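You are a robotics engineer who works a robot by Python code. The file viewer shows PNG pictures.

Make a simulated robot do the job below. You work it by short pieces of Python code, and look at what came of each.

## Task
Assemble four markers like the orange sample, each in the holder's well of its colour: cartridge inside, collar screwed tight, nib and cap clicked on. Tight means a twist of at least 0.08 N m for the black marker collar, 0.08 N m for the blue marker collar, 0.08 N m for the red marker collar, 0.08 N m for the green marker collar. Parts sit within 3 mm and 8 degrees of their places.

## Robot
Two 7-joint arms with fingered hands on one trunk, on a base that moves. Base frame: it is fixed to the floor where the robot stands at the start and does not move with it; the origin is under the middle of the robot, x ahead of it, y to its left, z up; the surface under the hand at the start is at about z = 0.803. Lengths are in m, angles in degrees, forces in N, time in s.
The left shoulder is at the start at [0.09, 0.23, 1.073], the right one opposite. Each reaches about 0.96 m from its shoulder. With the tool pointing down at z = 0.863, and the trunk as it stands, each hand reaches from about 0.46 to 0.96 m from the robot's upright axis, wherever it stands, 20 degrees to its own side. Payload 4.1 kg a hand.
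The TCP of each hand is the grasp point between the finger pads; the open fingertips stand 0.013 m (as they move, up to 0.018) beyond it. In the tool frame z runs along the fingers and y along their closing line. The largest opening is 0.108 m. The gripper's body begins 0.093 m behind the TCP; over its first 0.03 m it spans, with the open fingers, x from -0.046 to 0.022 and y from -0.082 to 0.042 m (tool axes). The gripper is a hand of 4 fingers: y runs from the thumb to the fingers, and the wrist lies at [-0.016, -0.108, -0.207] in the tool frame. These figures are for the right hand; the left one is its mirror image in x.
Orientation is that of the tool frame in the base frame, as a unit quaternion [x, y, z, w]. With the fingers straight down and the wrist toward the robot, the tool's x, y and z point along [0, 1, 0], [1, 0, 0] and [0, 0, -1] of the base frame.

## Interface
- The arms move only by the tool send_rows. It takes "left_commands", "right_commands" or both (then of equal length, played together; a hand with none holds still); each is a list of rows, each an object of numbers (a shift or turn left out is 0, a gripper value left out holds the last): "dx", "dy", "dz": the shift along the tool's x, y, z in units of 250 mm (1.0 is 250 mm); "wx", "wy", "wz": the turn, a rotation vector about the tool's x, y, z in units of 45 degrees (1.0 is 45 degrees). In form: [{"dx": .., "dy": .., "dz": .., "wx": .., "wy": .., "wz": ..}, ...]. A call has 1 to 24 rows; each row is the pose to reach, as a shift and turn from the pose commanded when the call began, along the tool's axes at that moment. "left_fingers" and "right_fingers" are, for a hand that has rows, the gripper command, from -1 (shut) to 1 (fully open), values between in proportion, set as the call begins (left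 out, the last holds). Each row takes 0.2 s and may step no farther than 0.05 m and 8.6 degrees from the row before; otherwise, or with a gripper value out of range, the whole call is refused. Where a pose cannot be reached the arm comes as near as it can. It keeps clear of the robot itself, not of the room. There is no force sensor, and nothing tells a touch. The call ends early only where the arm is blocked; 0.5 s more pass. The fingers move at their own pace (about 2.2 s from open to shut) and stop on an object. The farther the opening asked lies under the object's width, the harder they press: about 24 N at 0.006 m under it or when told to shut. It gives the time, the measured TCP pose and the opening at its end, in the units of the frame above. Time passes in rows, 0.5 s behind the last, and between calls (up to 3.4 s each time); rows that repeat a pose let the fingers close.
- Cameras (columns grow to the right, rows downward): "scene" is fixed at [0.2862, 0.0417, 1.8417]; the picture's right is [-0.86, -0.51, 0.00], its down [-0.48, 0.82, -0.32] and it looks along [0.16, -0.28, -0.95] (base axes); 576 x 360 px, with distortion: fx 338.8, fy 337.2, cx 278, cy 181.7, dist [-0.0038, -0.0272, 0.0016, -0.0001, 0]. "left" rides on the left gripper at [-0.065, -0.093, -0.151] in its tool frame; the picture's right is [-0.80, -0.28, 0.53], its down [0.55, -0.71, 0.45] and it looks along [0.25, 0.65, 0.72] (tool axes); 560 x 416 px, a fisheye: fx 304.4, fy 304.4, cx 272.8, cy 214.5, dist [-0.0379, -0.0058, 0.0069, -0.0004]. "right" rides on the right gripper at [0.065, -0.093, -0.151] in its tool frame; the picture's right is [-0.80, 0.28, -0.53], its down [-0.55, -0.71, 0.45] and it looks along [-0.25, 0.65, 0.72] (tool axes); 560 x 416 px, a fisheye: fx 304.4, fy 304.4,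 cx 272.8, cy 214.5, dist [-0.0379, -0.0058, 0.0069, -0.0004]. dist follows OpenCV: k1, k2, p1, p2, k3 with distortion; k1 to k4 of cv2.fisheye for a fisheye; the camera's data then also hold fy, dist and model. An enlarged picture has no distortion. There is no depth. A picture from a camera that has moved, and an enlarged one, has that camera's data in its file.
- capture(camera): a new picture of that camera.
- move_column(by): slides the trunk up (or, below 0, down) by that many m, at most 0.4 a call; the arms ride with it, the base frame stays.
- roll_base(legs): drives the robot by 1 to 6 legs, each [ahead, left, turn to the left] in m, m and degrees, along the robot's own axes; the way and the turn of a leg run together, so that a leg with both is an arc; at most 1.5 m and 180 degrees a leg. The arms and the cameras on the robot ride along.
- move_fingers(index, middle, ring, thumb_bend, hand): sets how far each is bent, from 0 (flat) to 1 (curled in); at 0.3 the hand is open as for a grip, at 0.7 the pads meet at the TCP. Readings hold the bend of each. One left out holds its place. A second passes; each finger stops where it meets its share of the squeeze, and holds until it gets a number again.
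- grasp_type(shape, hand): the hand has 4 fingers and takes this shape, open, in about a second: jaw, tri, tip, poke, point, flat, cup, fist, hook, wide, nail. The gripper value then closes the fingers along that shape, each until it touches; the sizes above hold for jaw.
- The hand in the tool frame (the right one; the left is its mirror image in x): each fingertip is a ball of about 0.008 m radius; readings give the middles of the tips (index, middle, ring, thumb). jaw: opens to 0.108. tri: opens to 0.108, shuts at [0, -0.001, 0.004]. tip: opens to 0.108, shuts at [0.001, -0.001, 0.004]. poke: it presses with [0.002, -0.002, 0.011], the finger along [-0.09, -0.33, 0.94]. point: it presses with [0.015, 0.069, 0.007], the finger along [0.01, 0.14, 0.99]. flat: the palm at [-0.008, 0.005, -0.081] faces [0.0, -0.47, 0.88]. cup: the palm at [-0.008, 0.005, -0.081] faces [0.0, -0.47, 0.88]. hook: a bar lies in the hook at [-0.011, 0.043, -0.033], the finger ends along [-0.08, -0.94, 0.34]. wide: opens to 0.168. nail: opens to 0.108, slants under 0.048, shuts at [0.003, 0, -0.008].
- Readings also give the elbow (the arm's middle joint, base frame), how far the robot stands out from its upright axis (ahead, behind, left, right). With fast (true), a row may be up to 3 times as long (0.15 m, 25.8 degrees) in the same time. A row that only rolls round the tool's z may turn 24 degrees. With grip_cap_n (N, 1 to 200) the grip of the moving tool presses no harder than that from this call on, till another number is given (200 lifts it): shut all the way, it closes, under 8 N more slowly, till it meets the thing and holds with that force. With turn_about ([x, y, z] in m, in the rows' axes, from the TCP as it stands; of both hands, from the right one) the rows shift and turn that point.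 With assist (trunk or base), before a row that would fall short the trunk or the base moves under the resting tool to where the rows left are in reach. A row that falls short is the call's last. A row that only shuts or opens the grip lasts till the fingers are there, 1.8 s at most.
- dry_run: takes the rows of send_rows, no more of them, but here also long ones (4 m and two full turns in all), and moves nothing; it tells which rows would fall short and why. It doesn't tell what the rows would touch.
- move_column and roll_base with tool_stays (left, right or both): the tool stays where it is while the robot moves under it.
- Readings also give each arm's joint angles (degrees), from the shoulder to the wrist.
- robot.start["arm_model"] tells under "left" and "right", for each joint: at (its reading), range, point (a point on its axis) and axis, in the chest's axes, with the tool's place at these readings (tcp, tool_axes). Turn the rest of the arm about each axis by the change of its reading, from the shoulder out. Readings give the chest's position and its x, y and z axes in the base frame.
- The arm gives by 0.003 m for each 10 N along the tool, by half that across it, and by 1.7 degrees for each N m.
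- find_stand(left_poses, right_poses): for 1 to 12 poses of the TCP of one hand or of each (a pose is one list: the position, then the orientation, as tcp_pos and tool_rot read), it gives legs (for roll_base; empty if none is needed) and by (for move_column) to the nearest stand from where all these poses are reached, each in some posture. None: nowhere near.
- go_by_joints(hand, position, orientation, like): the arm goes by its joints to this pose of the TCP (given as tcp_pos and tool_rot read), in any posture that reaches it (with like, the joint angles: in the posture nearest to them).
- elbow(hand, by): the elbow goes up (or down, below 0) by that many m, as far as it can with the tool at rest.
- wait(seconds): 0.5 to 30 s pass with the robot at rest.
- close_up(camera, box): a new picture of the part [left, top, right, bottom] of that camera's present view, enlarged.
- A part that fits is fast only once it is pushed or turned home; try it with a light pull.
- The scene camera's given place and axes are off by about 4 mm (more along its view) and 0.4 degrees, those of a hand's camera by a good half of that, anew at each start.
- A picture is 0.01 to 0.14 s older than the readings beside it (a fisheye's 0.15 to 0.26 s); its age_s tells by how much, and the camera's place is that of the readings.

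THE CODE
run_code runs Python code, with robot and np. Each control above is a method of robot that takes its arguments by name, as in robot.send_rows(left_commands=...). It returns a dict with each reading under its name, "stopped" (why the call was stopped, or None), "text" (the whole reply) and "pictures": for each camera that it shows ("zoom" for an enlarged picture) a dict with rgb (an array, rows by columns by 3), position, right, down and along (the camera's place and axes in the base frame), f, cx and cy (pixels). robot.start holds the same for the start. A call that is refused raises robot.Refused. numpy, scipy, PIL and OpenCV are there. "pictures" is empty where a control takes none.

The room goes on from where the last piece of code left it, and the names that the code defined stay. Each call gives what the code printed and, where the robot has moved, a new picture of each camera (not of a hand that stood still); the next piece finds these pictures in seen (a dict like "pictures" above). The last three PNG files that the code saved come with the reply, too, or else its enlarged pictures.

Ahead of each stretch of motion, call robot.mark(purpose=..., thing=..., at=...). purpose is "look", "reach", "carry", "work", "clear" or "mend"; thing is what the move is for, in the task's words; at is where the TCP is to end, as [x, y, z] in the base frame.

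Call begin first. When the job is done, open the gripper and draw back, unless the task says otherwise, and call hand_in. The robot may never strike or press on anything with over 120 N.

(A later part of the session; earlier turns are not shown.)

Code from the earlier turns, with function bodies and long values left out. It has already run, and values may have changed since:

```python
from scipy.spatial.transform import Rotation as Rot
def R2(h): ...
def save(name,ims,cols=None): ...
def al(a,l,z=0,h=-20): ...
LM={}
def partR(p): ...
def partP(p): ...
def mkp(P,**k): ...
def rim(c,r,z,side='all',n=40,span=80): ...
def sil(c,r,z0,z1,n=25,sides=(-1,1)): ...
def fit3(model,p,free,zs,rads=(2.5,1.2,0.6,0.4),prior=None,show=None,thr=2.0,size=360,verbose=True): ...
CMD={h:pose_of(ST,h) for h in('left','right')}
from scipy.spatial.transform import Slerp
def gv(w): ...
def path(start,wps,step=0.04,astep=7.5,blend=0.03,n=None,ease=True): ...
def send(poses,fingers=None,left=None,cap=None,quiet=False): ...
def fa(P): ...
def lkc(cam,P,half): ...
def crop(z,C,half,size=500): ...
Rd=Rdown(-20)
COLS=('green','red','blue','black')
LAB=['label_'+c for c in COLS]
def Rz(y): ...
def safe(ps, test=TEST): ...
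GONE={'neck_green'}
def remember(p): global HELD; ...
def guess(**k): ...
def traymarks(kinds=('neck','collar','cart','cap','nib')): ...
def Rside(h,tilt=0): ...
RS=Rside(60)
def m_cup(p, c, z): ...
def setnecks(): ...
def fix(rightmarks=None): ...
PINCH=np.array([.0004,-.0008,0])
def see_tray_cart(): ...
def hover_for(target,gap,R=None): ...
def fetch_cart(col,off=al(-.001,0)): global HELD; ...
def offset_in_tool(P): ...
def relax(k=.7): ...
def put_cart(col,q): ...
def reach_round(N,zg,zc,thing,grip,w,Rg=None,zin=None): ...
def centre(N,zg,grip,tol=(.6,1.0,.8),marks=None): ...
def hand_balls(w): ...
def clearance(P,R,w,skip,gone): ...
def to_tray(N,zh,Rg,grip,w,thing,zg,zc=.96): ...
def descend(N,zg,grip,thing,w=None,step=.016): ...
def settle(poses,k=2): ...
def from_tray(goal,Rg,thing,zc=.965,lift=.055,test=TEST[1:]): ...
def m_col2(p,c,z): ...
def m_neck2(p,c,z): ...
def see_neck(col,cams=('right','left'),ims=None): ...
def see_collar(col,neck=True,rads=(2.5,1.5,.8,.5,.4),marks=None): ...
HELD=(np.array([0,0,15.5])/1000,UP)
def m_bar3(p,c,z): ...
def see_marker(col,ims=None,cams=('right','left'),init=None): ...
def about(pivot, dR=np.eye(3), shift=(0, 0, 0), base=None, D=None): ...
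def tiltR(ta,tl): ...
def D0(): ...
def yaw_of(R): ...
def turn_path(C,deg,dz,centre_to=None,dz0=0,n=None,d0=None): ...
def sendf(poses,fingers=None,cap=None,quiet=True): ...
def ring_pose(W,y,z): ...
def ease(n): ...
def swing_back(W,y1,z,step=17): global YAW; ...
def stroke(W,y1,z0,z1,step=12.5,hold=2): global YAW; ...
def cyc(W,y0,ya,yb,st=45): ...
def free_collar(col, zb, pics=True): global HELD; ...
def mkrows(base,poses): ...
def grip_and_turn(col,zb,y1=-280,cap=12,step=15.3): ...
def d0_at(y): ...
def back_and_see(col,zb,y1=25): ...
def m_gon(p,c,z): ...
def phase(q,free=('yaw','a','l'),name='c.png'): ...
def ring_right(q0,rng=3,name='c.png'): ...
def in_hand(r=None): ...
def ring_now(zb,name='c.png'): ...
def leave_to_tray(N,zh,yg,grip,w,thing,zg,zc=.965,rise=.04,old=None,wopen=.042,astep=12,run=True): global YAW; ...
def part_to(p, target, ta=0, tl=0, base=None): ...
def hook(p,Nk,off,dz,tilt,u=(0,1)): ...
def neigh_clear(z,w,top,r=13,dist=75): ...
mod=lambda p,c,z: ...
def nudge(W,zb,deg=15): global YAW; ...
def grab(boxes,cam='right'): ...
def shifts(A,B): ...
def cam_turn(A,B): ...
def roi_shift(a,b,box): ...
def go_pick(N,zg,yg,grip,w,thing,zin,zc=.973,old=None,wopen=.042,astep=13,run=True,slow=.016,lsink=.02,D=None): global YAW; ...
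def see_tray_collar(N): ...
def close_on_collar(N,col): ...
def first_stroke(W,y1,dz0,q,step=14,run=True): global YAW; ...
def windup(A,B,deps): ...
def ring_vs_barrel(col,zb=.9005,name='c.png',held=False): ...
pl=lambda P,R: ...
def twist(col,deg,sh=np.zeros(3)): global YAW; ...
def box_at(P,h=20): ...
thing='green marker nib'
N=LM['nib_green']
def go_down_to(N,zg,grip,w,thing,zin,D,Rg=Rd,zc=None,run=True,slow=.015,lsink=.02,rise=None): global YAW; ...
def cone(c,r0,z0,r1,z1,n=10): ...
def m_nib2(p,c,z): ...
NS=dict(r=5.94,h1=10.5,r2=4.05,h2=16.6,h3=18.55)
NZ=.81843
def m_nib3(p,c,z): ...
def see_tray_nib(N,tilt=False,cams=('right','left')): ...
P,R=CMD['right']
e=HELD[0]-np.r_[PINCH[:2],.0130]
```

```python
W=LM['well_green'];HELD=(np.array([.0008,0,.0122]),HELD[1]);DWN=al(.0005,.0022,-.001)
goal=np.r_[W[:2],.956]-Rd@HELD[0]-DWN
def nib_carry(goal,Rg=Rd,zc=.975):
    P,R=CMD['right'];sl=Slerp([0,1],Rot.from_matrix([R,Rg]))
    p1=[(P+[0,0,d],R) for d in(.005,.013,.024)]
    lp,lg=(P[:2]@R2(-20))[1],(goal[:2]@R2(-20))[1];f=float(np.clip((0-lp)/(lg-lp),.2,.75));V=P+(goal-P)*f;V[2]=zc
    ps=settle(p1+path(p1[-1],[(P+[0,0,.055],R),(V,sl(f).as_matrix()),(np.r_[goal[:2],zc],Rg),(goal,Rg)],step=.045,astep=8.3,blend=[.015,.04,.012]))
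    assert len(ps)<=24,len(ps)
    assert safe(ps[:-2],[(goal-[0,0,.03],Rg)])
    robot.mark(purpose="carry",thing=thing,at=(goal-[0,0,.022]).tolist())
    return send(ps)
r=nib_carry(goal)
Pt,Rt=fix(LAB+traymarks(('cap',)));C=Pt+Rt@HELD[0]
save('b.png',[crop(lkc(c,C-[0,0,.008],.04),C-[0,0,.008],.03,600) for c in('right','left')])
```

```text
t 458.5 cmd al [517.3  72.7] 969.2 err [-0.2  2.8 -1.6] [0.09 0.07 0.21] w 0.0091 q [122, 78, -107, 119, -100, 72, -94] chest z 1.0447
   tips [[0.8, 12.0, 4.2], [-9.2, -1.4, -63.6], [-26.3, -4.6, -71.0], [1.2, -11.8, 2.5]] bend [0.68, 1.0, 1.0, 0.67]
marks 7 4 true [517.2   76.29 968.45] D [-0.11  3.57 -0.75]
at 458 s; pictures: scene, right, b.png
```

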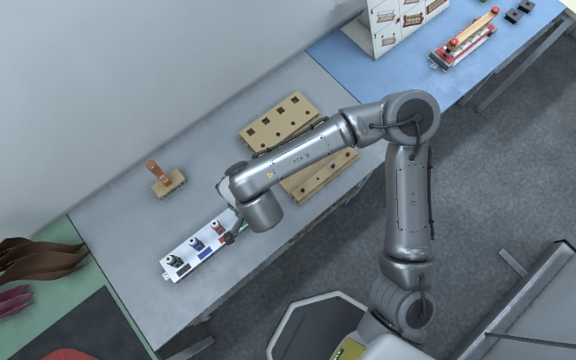

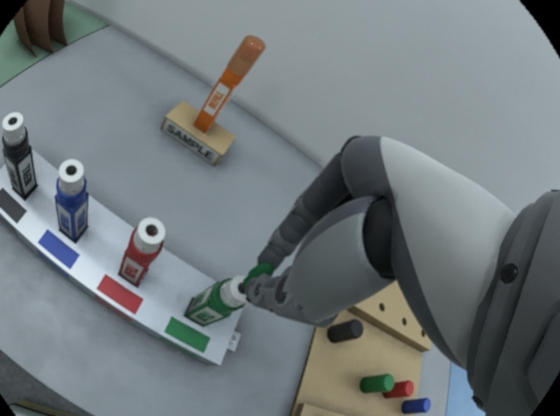

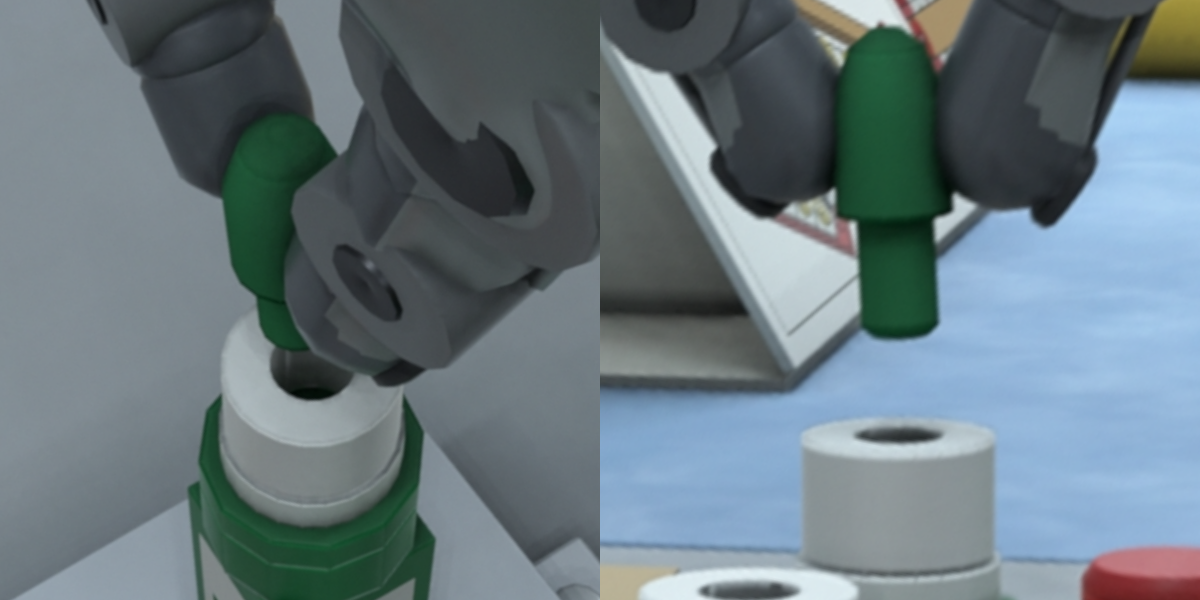

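```python
def m_nibh(p,c,z):
    o=[rim(c,p['r'],0,'front',24,80)]+cone(c,p['r'],p['h1'],p['r2'],p['h2'])
    if z['cam']=='left':
        o+=cone(c,p['r2'],p['h2'],1.3,p['h3'],6)+[sil(c,p['r'],.5,3,4)]
        if p['L']>2.5: o+=[sil(c,p['rs'],-p['L']+1.2,-1.5,16)]
        if p['L']>11: o+=[rim(c,p['rs']-.5,-p['L'],'front',10,60)]
    else:
        o+=[rim(c,p['r2'],p['h2'],'back',14,55),sil(c,p['r'],.7,p['h1']-.7,12)]
        if p['L']>11: o+=[sil(c,p['rs'],-p['L']+1,-5,10),rim(c,p['rs'],-p['L']+.6,'front',12,80)]
    return o
def m_top(p,c,z):
    if z['cam']=='left': return [sil(c,9.75,-10,-1,14),rim(c,9.7,0,'back',20,70),rim(c,4.5,0,'all',12)]
    return [rim(c,4.5,0,'all',25),rim(c,9.7,0,'all',30),sil(c,9.75,-10,-1,8)]
TOP={c:np.r_[LM['well_'+c][:2],.9340] for c in COLS}
def see_top(col,ims=None,free=('a','l')):
    zs=[lkc(c,TOP[col]-[0,0,.003],.02) for c in('right','left')]
    t=fit3(m_top,mkp(TOP[col]),list(free),zs,rads=(2,1.2,.7,.4,.3),show=ims,size=330);TOP[col]=partP(t);print('top off well',fa(TOP[col]-LM['well_'+col]));return t
def see_nib(col,L=12.,extra=(),marks=None,rads=(2,1.2,.7,.4,.3),top=True):
    Pt,Rt=fix(marks or LAB+traymarks(('cap',)));g=guess(**NS,rs=RS,L=L);zs=[lkc(c,partP(g)+[0,0,.004],.024) for c in('right','left')];ims=[]
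    q=fit3(m_nibh,g,['a','l','z','ta','tl']+list(extra),zs,rads=rads,show=ims,size=330,prior=dict(ta=4,tl=4));remember(q)
    if top: see_top(col,ims)
    tip=partP(q)-partR(q)[:,2]*.012;print('head off top',fa(partP(q)-TOP[col]),'stem end off top',fa(tip-TOP[col]));save('a.png',ims,4)
    C=TOP[col]+[0,0,.008];save('b.png',[crop(lkc(c,C,.04),C,.03,500) for c in('right','left')]);return q
RS=3.85;q=see_nib('green',extra=('rs','L'));see_top('green',free=('a','l','z'))
```

```text
marks 7 4 true [517.19  76.29 968.45] D [-0.12  3.57 -0.75]
a=517.53(0.04) l=77.99(0.06) z=957.32(0.07) ta=2.25(0.28) tl=1.92(0.40) rs=3.87(0.04) L=12.33(0.11) inl [0.54, 0.8]
in tool [ 1.66  0.34 11.13]
a=517.50(0.05) l=75.38(0.06) inl [0.53, 0.74]
top off well [-0.31 -0.35 98.36]
head off top [ 0.03  2.61 23.32] stem end off top [-0.44  2.21 11.33]
a=517.46(0.06) l=75.42(0.06) z=934.11(0.05) inl [0.54, 0.79]
top off well [-0.35 -0.31 98.47]
at 458 s; pictures: a.png, b.png
```

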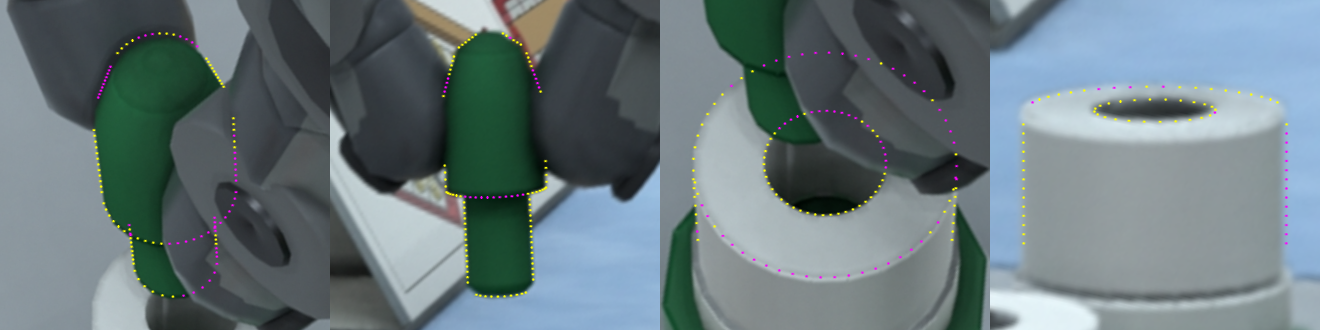

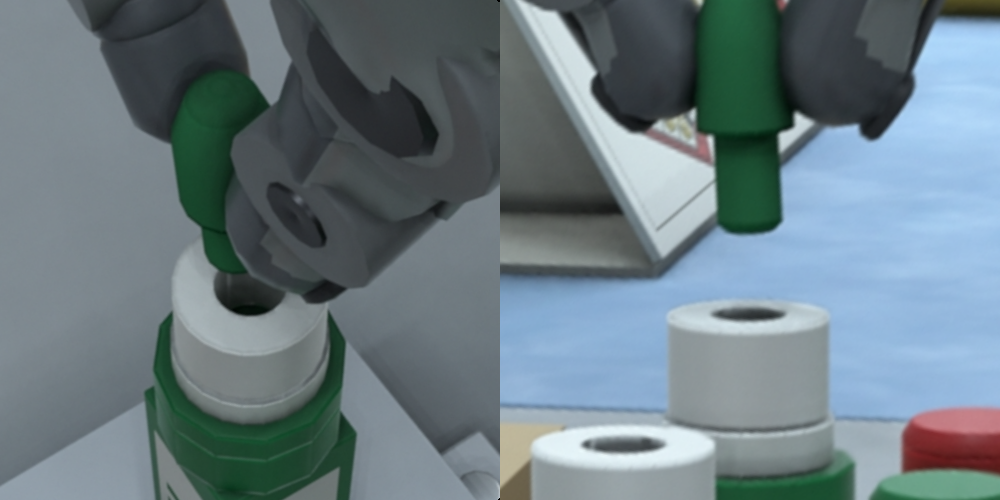

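```python
RS=3.87;LS=12.3
for c in COLS: TOP[c][2]=.9340
TOP['green'][2]=.9341
def nib_to(q,T,h,k=1.,off=np.zeros(3)):
    # head bottom h mm above T; k of the way from the present lean and offset to upright and centred
    d=partP(q)-T;d[2]=0;return part_to(q,T+off+d*(1-k)+[0,0,h/1000],q['ta']*(1-k),q['tl']*(1-k))
T=TOP['green'];r=send([nib_to(q,T,*k) for k in[(20,.55),(15.5,.95),(13.6,1),(13.6,1)]]);q=see_nib('green',L=LS)
```

```text
t 459.8 cmd al [516.8  69.8] 959.5 err [ 0.3  0.7 -2.2] [-0.01  0.28  0.37] w 0.0091 q [121, 80, -107, 122, -104, 70, -91] chest z 1.0447
   tips [[0.8, 12.0, 4.2], [-9.2, -1.4, -63.6], [-26.3, -4.6, -71.0], [1.2, -11.8, 2.5]] bend [0.68, 1.0, 1.0, 0.67]
marks 6 4 true [517.47  72.2  958.4 ] D [ 0.66  2.42 -1.1 ]
a=518.08(0.04) l=74.30(0.06) z=947.12(0.06) ta=0.01(0.26) tl=0.08(0.38) inl [0.58, 0.7]
in tool [ 1.72  0.21 11.36]
a=517.57(0.05) l=75.39(0.06) inl [0.46, 0.88]
top off well [-0.24 -0.33 98.46]
head off top [ 0.52 -1.1  13.02] stem end off top [ 0.51 -1.11  1.02]
at 460 s; pictures: scene, right, a.png, b.png
```

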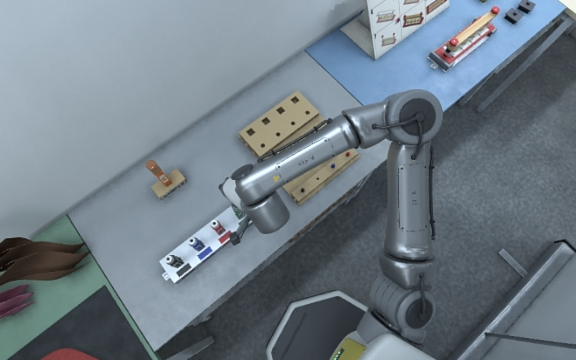

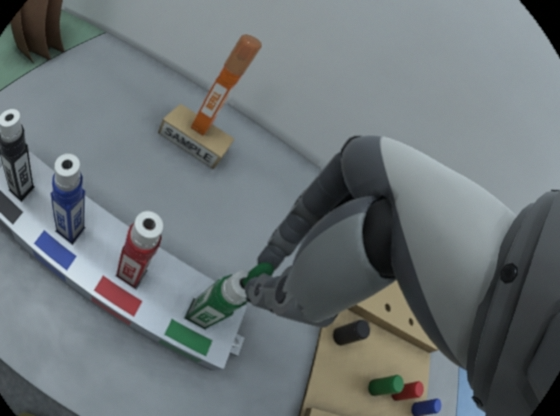

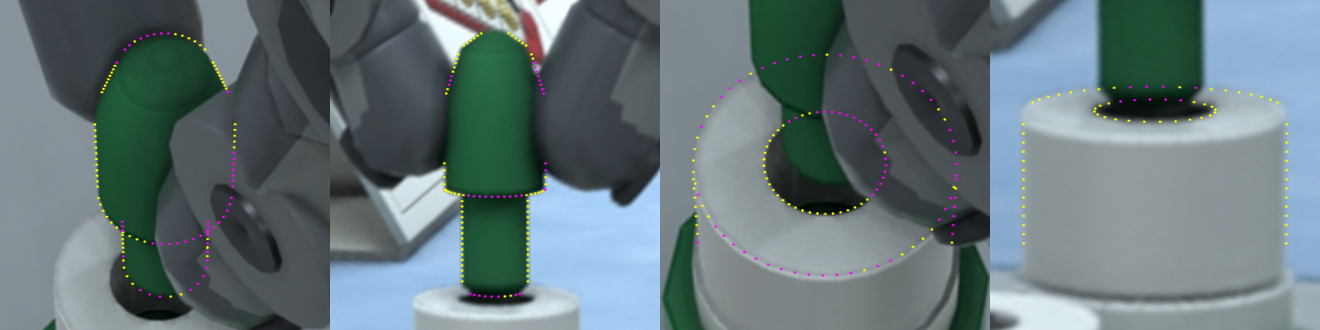

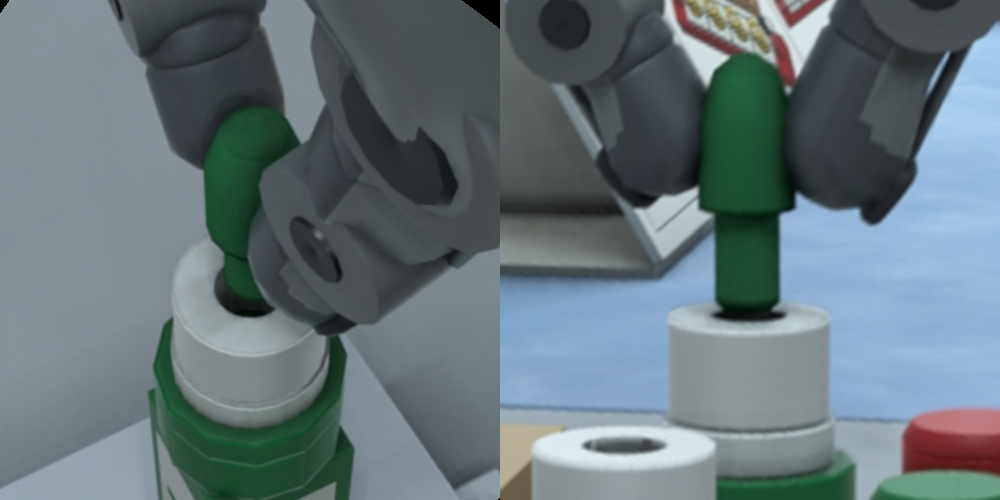

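```python
T=TOP['green'];r=send([nib_to(q,T,*k) for k in[(13.1,1.2),(12.9,1.2),(11,1.15),(8.5,1.1),(6.5,1.1),(6.5,1.1)]]);q=see_nib('green',L=6)
```

```text
t 461.5 cmd al [516.2  71. ] 953.0 err [1.2 1.7 0.6] [ 0.18 -0.06  0.21] w 0.0086 q [120, 79, -107, 123, -105, 70, -89] chest z 1.0447
   tips [[0.8, 12.0, 4.2], [-9.2, -1.4, -63.6], [-26.3, -4.6, -71.0], [0.5, -12.4, 3.1]] bend [0.68, 1.0, 1.0, 0.68]
marks 6 4 true [517.68  73.34 952.17] D [ 1.45  2.37 -0.81]
a=518.28(0.04) l=75.53(0.10) z=941.02(0.07) ta=-1.24(0.34) tl=0.33(0.64) inl [0.56, 0.73]
in tool [ 1.75  0.16 11.23]
a=517.84(0.05) l=75.40(0.05) inl [0.4, 0.81]
top off well [ 0.03 -0.32 98.46]
head off top [0.44 0.13 6.92] stem end off top [ 0.7   0.06 -5.07]
at 461 s; pictures: scene, right, a.png, b.png
```

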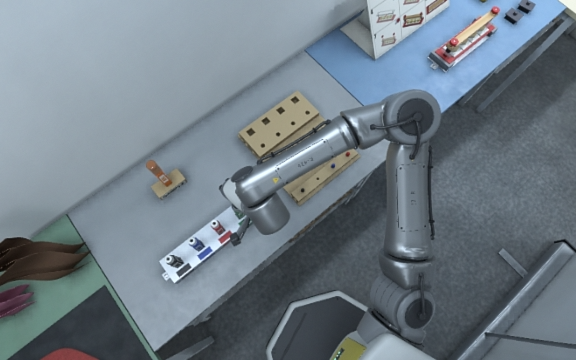

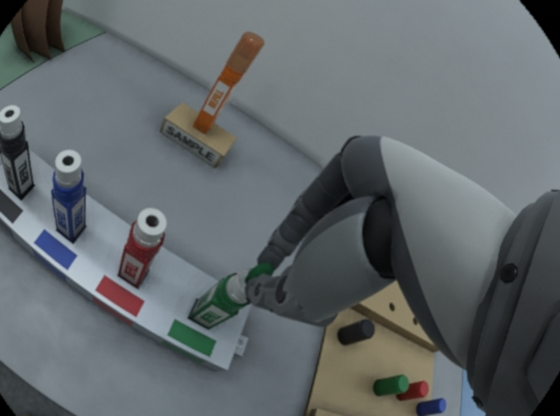

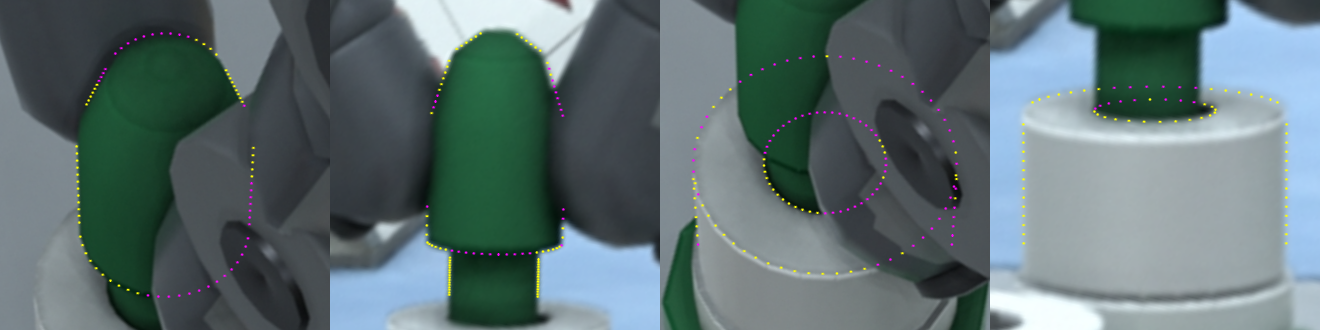

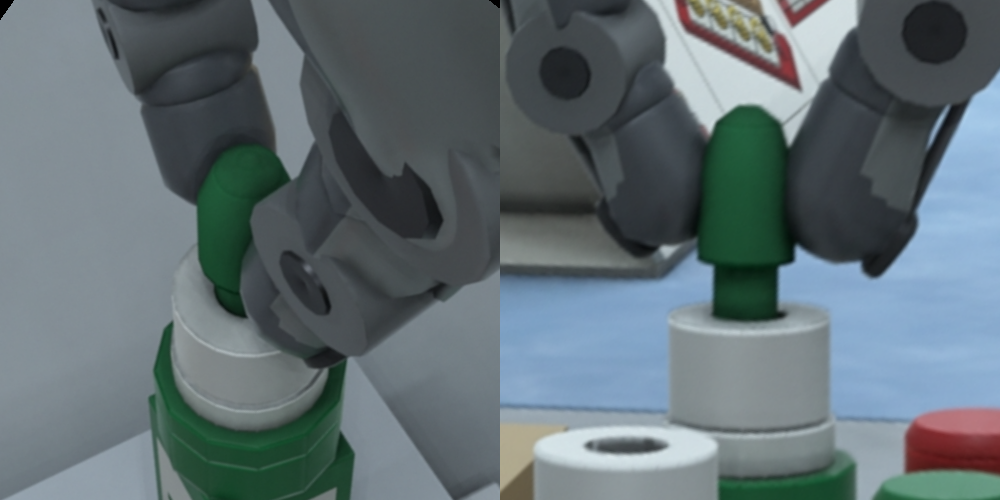

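```python
T=TOP['green'];robot.mark(purpose="work",thing=thing,at=[T[0],T[1],.945])
r=send([nib_to(q,T,*k) for k in[(6,.3),(4,.6),(2,.8),(.2,.8),(-1,.8),(-1,.8)]],-1,cap=20);q=see_nib('green',L=0)
```

```text
t 463.2 cmd al [516.1  70.8] 945.1 err [0.9 0.4 0.5] [-0.36 -0.17  0.22] w 0.0092 q [119, 79, -107, 122, -105, 69, -90] chest z 1.0447
   tips [[3.3, 9.9, 3.7], [-9.2, -1.4, -63.6], [-26.3, -4.6, -71.0], [1.5, -10.6, 2.8]] bend [0.69, 1.0, 1.0, 0.67]
marks 6 4 true [517.66  72.79 944.99] D [ 1.58  1.98 -0.06]
a=518.09(0.15) l=76.14(0.09) z=934.29(0.06) ta=1.86(0.73) tl=0.72(0.58) inl [0.51, 0.75]
in tool [ 2.95  0.13 10.82]
a=518.29(0.06) l=76.19(0.07) inl [0.39, 0.56]
top off well [ 0.48  0.47 98.46]
head off top [-0.2  -0.05  0.19] stem end off top [ -0.59  -0.2  -11.8 ]
at 463 s; pictures: scene, right, a.png, b.png
```

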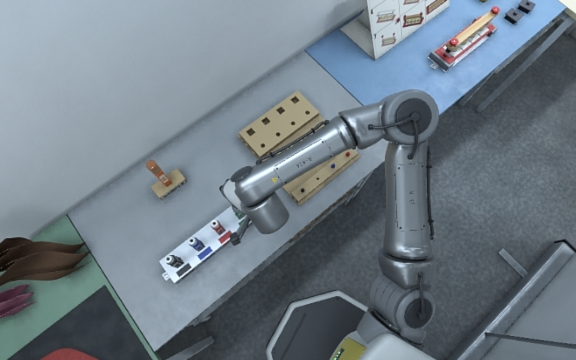

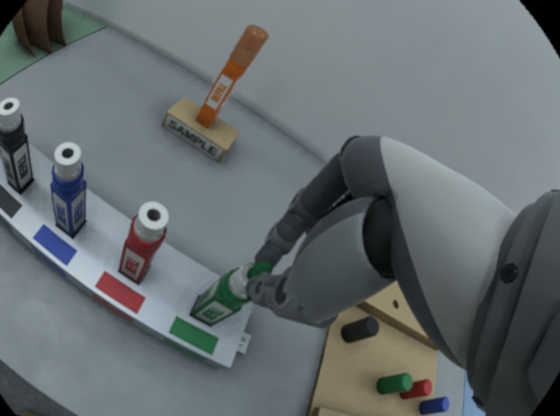

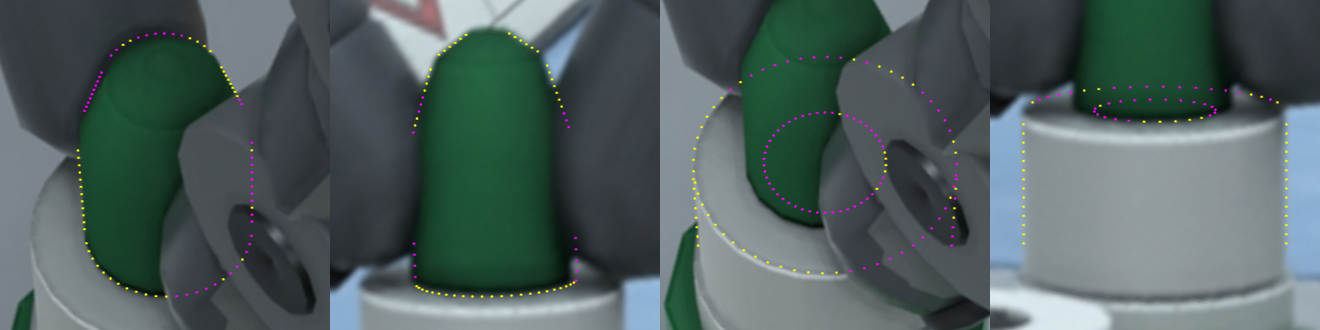

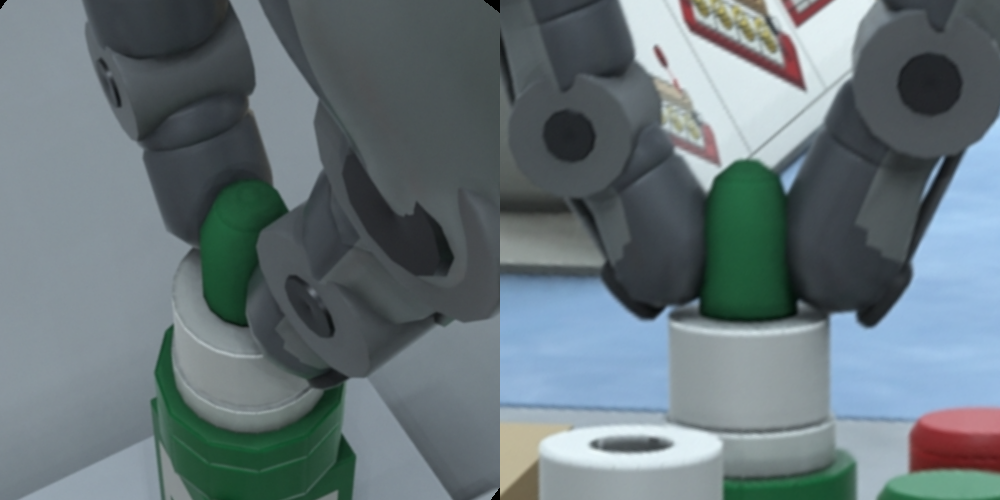

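```python
P,R=CMD['right'];PH=(P.copy(),R.copy())
r=send([(P-[0,0,d/1000],R) for d in(2,4,4)]);Pt,Rt=fix(LAB+traymarks(('cap',)));C=TOP['green']+[0,0,.008];im1=[crop(lkc(c,C,.04),C,.03,400) for c in('right','left')]
r=send([(P+[0,0,d/1000],R) for d in(0,3,5.5,5.5)],-1,cap=10);Pt,Rt=fix(LAB+traymarks(('cap',)))
save('b.png',im1+[crop(lkc(c,C,.04),C,.03,400) for c in('right','left')])
```

```text
t 464.3 cmd al [516.1  70.8] 941.1 err [0.9 1.2 3.7] [ 0.05 -0.16  0.23] w 0.0096 q [119, 79, -107, 122, -105, 69, -89] chest z 1.0445
   tips [[3.3, 9.9, 3.7], [-9.2, -1.4, -63.6], [-26.3, -4.6, -71.0], [0.6, -11.4, 2.0]] bend [0.69, 1.0, 1.0, 0.67]
marks 6 4 true [517.17  72.96 944.04] D [1.09 2.14 2.99]
t 465.4 cmd al [516.1  70.8] 950.6 err [ 0.2  1.2 -0.8] [0.17 0.06 0.4 ] w 0.0081 q [121, 79, -108, 122, -104, 69, -90] chest z 1.0432
   tips [[1.5, 10.9, 3.9], [-9.2, -1.4, -63.6], [-26.3, -4.6, -71.0], [2.0, -10.8, 2.8]] bend [0.67, 1.0, 1.0, 0.67]
marks 7 4 true [516.09  73.2  948.72] D [ 0.01  2.38 -1.83]
at 465 s; pictures: scene, right, b.png
```

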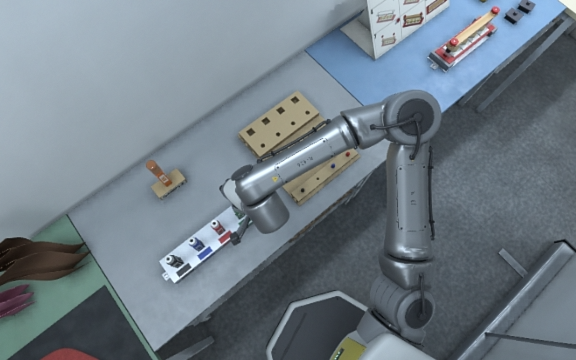

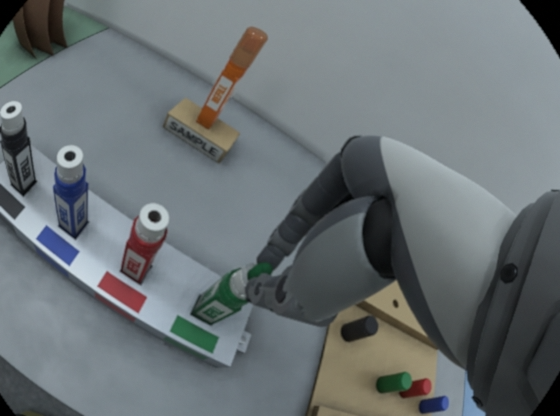

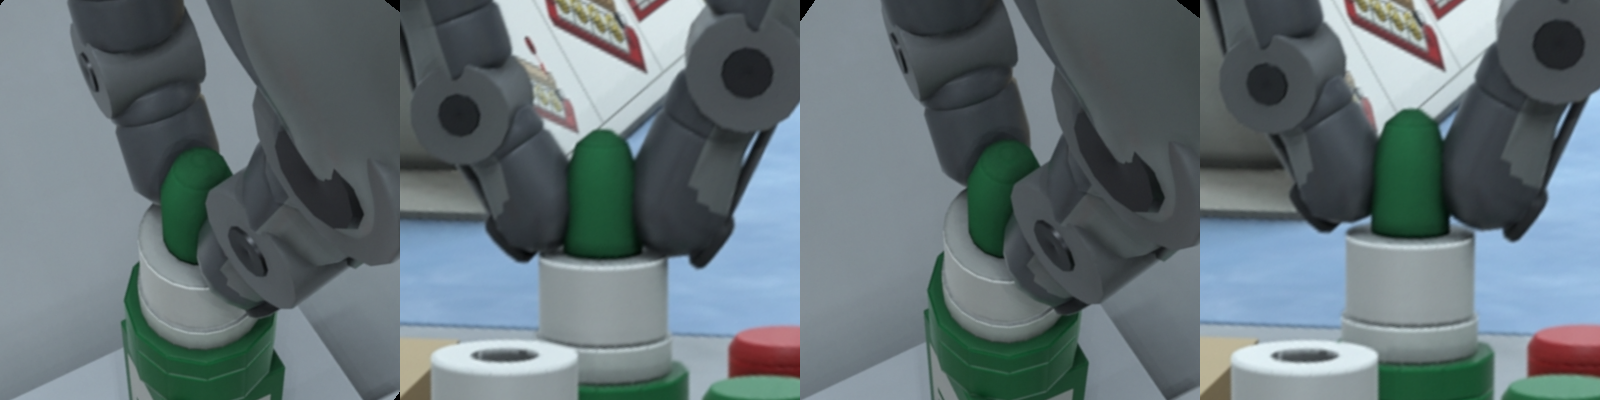

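```python
def set_and_release(P,R,thing,w):
    robot.mark(purpose="clear",thing=thing,at=P.tolist())
    send([(P,R)],quiet=True);send([(P,R)],gv(w),quiet=True)
set_and_release(PH[0]+[0,0,.0012],PH[1],thing,.024)
col='red';thing='red marker nib';N=LM['nib_red']
DN=al(.0003,.003,-.0003)
r=go_down_to(N,NZ+.0135,PINCH,.024,thing,.862,DN,zc=.975,lsink=.03)
q=see_tray_nib(N)
t=fit3(m_nibh,mkp(TOP['green'],**NS,rs=RS,L=0),['a','z','ta'],[lkc('left',TOP['green']+[0,0,.005],.024)]);t=fit3(m_top,mkp(TOP['green']),['a','z'],[lkc('left',TOP['green'],.024)])
save('b.png',crop(lkc('left',TOP['green'],.03),TOP['green']+[0,0,.003],.022,500))
```

```text
t 471.8 cmd al [ 458.1 -322.2] 832.2 err [-0.7  1.4 -1.6] [ 0.32 -0.06 -0.11] w 0.024 q [94, 137, -114, 116, -96, 37, -159] chest z 1.0408
   tips [[0.2, 19.5, 4.5], [-9.9, -4.1, -51.4], [-27.4, -6.5, -60.1], [-1.0, -20.2, 3.3]] bend [0.6, 0.93, 0.95, 0.61]
marks 6 4 true [ 458.41 -319.42  830.04] D [ 0.35  2.77 -2.19]
a=457.94(0.05) l=-318.93(0.07) inl [0.53, 0.59]
in tool [ 0.43 -0.49 11.61]
a=517.83(0.10) z=934.30(0.05) ta=0.11(0.54) inl [1.0]
a=517.78(0.07) z=933.93(0.09) inl [0.57]
at 472 s; pictures: scene, right, a.png, b.png
```

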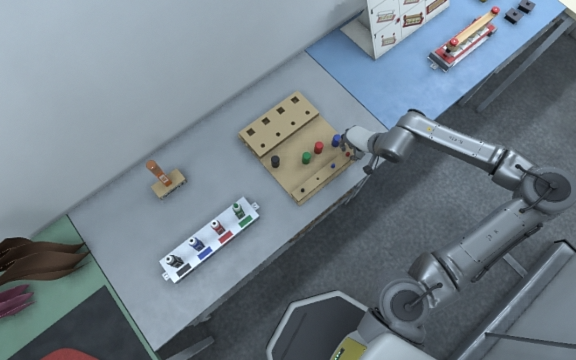

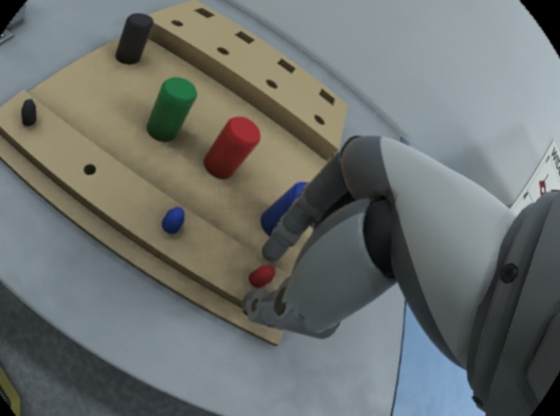

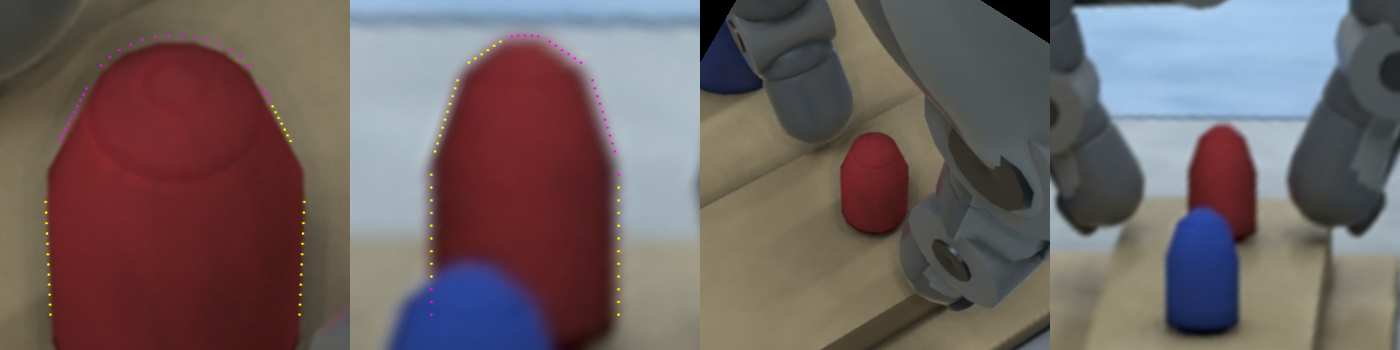

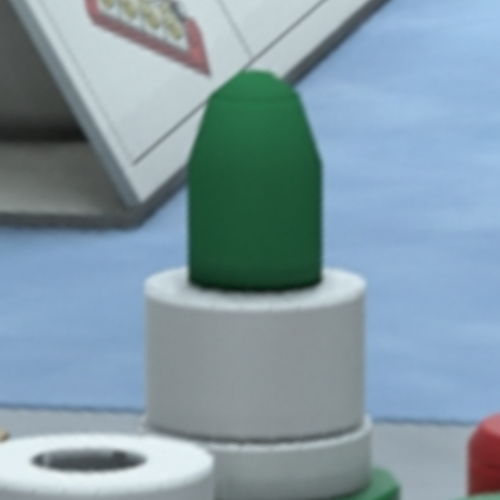

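```python
P,R=CMD['right'];r=send([(P+R@np.array([.0005,0,-.0016]),R)]*2,quiet=True)
r=send([CMD['right']],-1,cap=10);GONE.add('nib_red');q=see_tray_nib(N,tilt=True)
```

```text
t 473.9 cmd al [ 458.1 -321.7] 833.8 err [-0.3  1.5 -1.4] [ 0.23 -0.12 -0.11] w 0.0069 q [93, 137, -114, 116, -96, 38, -159] chest z 1.0408
   tips [[1.9, 10.4, 5.2], [-9.3, -4.4, -55.8], [-27.0, -7.2, -65.3], [0.3, -13.4, 2.7]] bend [0.67, 0.96, 0.98, 0.67]
marks 5 4 true [ 458.34 -318.44  831.76] D [ 0.28  3.25 -2.07]
a=457.76(0.12) l=-318.48(0.15) ta=-1.04(0.63) tl=2.18(0.74) inl [0.78, 0.74]
in tool [-0.11 -0.61 13.33]
at 474 s; pictures: scene, right, a.png
```

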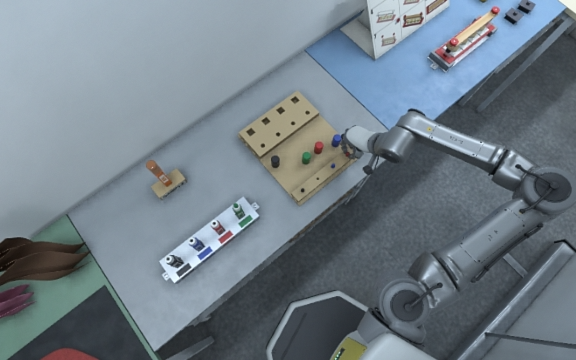

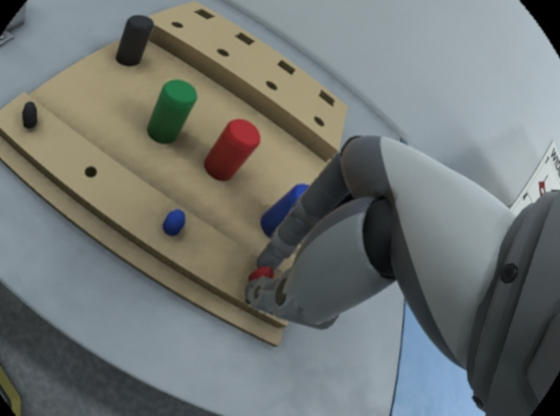

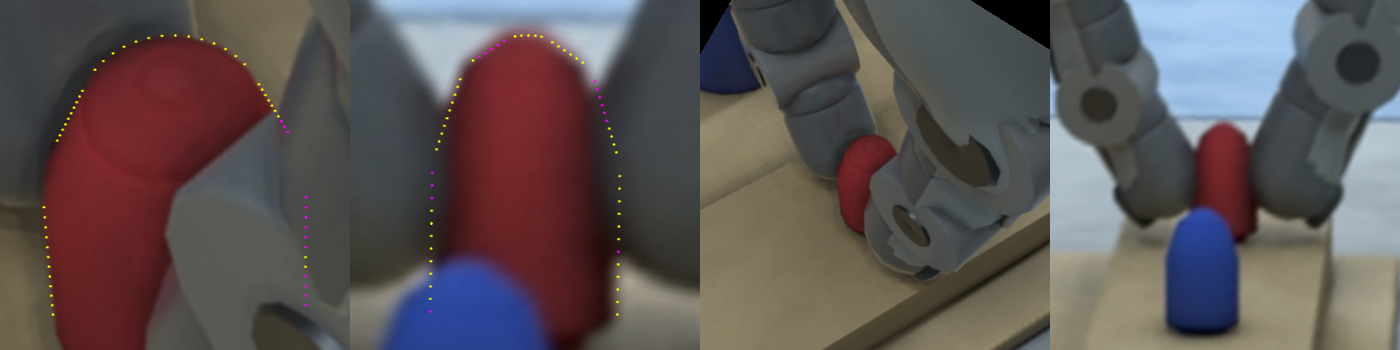

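```python
t=fit3(m_top,mkp(TOP['red']),['a'],[lkc('left',TOP['red'],.024)]);TOP['red']=partP(t)
HELD=(np.array([.0002,-.0006,.013]),HELD[1]);DWN=al(0,.003,-.0007)
goal=TOP['red']+[0,0,.0175]-Rd@HELD[0]-DWN
r=nib_carry(goal,zc=.992);q=see_nib('red',L=LS)
```

```text
a=517.57(0.06) inl [0.93]
t 478.7 cmd al [518.2 147.5] 965.2 err [-0.1  1.   0.2] [ 0.07 -0.09  0.3 ] w 0.0067 q [105, 67, -84, 114, -104, 85, -90] chest z 1.0445
   tips [[1.9, 10.4, 5.2], [-9.1, -2.7, -64.2], [-27.3, -5.2, -70.4], [-0.5, -12.4, 2.5]] bend [0.67, 1.0, 1.0, 0.67]
marks 6 4 true [519.61 150.28 964.64] D [ 1.43  2.79 -0.56]
a=519.10(0.04) l=150.26(0.05) z=951.40(0.06) ta=1.21(0.25) tl=2.22(0.31) inl [0.61, 0.75]
in tool [-0.05 -0.52 13.24]
a=517.55(0.04) l=151.19(0.05) inl [0.55, 0.78]
top off well [-0.21  0.5  98.36]
head off top [ 1.54 -0.93 17.4 ] stem end off top [ 1.29 -1.39  5.41]
at 479 s; pictures: scene, right, a.png, b.png
```

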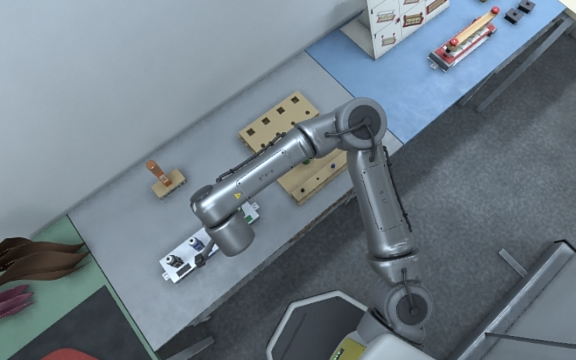

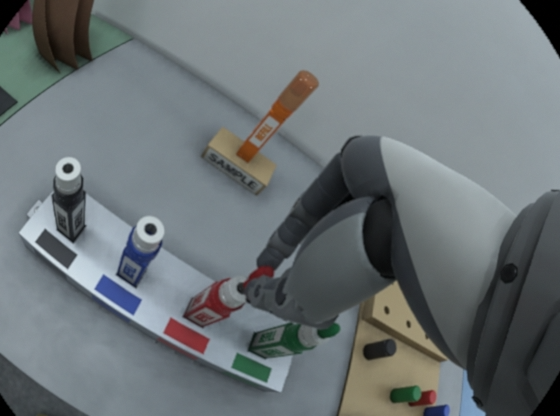

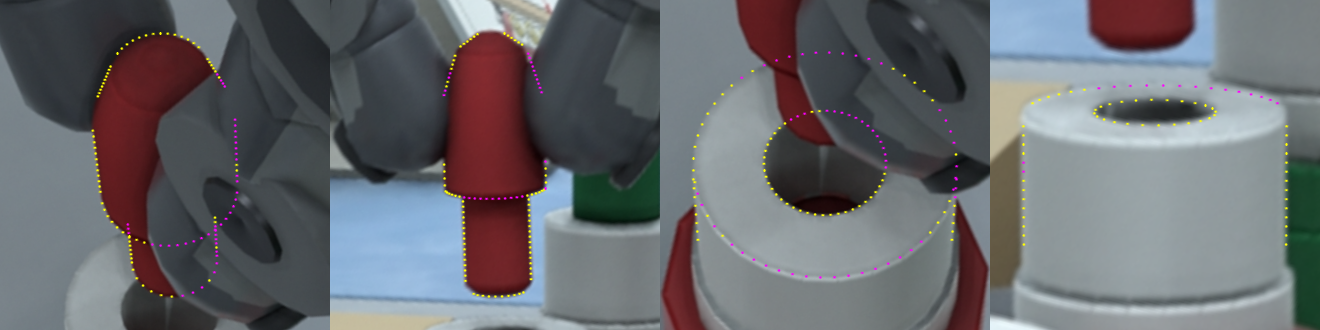

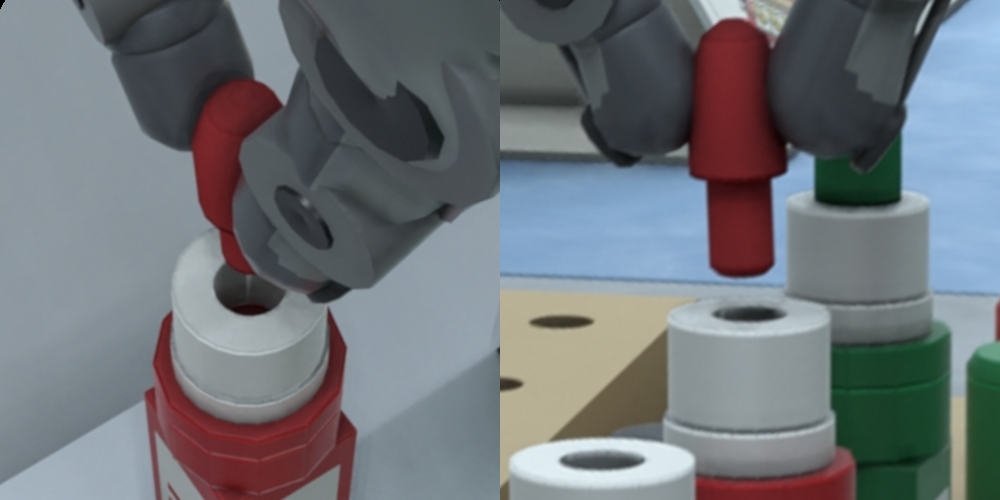

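```python
T=TOP['red'];r=send([nib_to(q,T,*k) for k in[(15.2,.75),(13.5,1),(13.5,1)]]);q=see_nib('red',L=LS)
```

```text
t 479.8 cmd al [516.3 147.9] 961.3 err [0.6 0.  0.2] [-0.03 -0.04 -0.05] w 0.0067 q [104, 68, -84, 116, -106, 83, -88] chest z 1.0445
   tips [[1.9, 10.4, 5.2], [-9.1, -2.7, -64.2], [-27.3, -5.2, -70.4], [-0.5, -12.4, 2.5]] bend [0.67, 1.0, 1.0, 0.67]
marks 6 4 true [517.69 149.76 960.42] D [ 1.34  1.85 -0.88]
a=517.34(0.04) l=150.33(0.06) z=947.65(0.07) ta=0.15(0.26) tl=0.19(0.36) inl [0.44, 0.69]
in tool [ 0.06 -0.62 12.77]
a=517.54(0.04) l=151.22(0.06) inl [0.41, 0.61]
top off well [-0.23  0.54 98.36]
head off top [-0.2  -0.9  13.65] stem end off top [-0.23 -0.94  1.65]
at 480 s; pictures: scene, right, a.png, b.png
```

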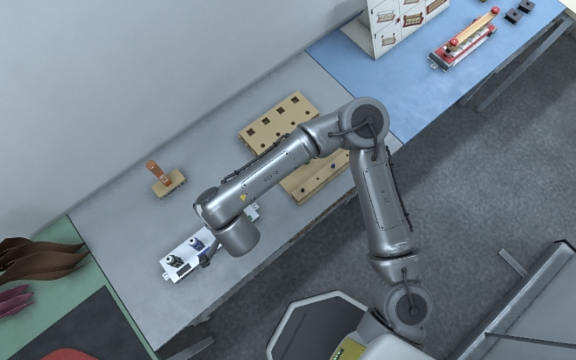

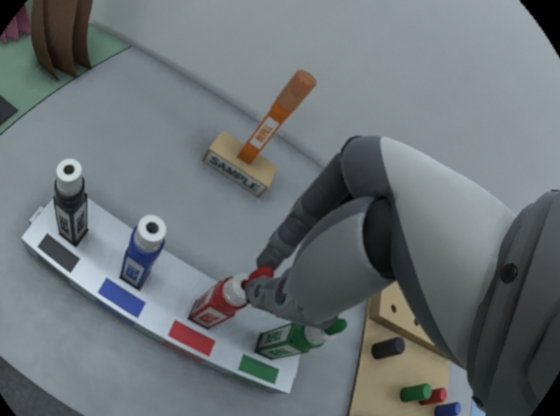

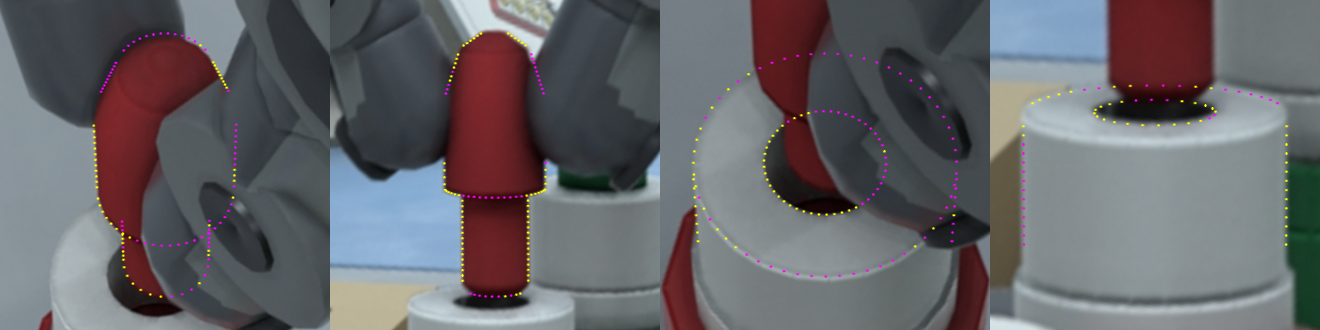

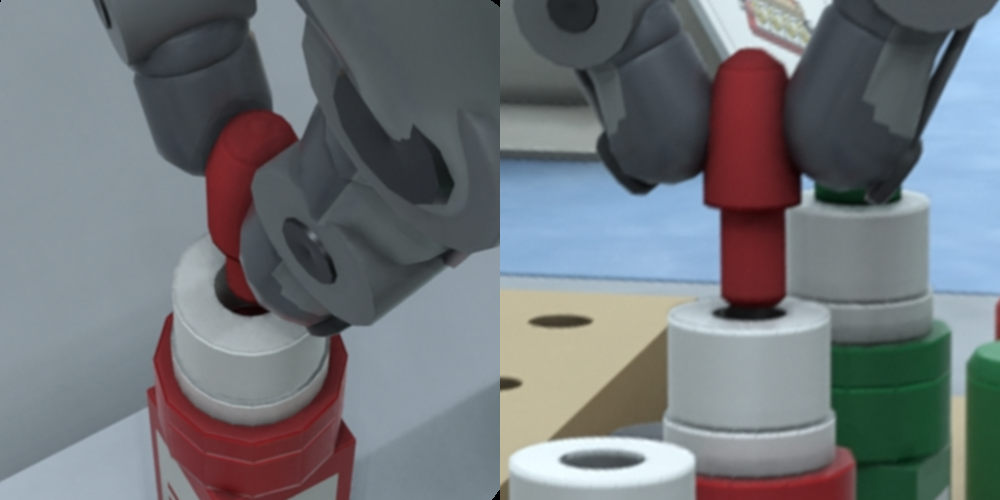

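```python
T=TOP['red'];r=send([nib_to(q,T,*k) for k in[(13.4,1.2),(12.6,1.2),(10.5,1.15),(7.5,1.1),(7.5,1.1)]]);q=see_nib('red',L=7)
```

```text
t 480.9 cmd al [516.5 148.8] 955.1 err [-0.1  0.5 -0.7] [-0.01  0.16 -0.04] w 0.0067 q [104, 68, -84, 116, -106, 83, -87] chest z 1.0445
   tips [[1.9, 10.4, 5.2], [-9.1, -2.7, -64.2], [-27.3, -5.2, -70.4], [-0.5, -12.4, 2.5]] bend [0.67, 1.0, 1.0, 0.67]
marks 7 4 true [516.53 150.7  954.87] D [ 0.    1.85 -0.28]
a=516.25(0.04) l=151.11(0.11) z=941.22(0.06) ta=0.72(0.30) tl=-0.10(0.60) inl [0.71, 0.74]
in tool [-0.14 -0.58 13.65]
a=516.80(0.05) l=151.20(0.05) inl [0.41, 0.64]
top off well [-0.96  0.51 98.36]
head off top [-0.56 -0.09  7.22] stem end off top [-0.71 -0.07 -4.78]
at 481 s; pictures: scene, right, a.png, b.png
```

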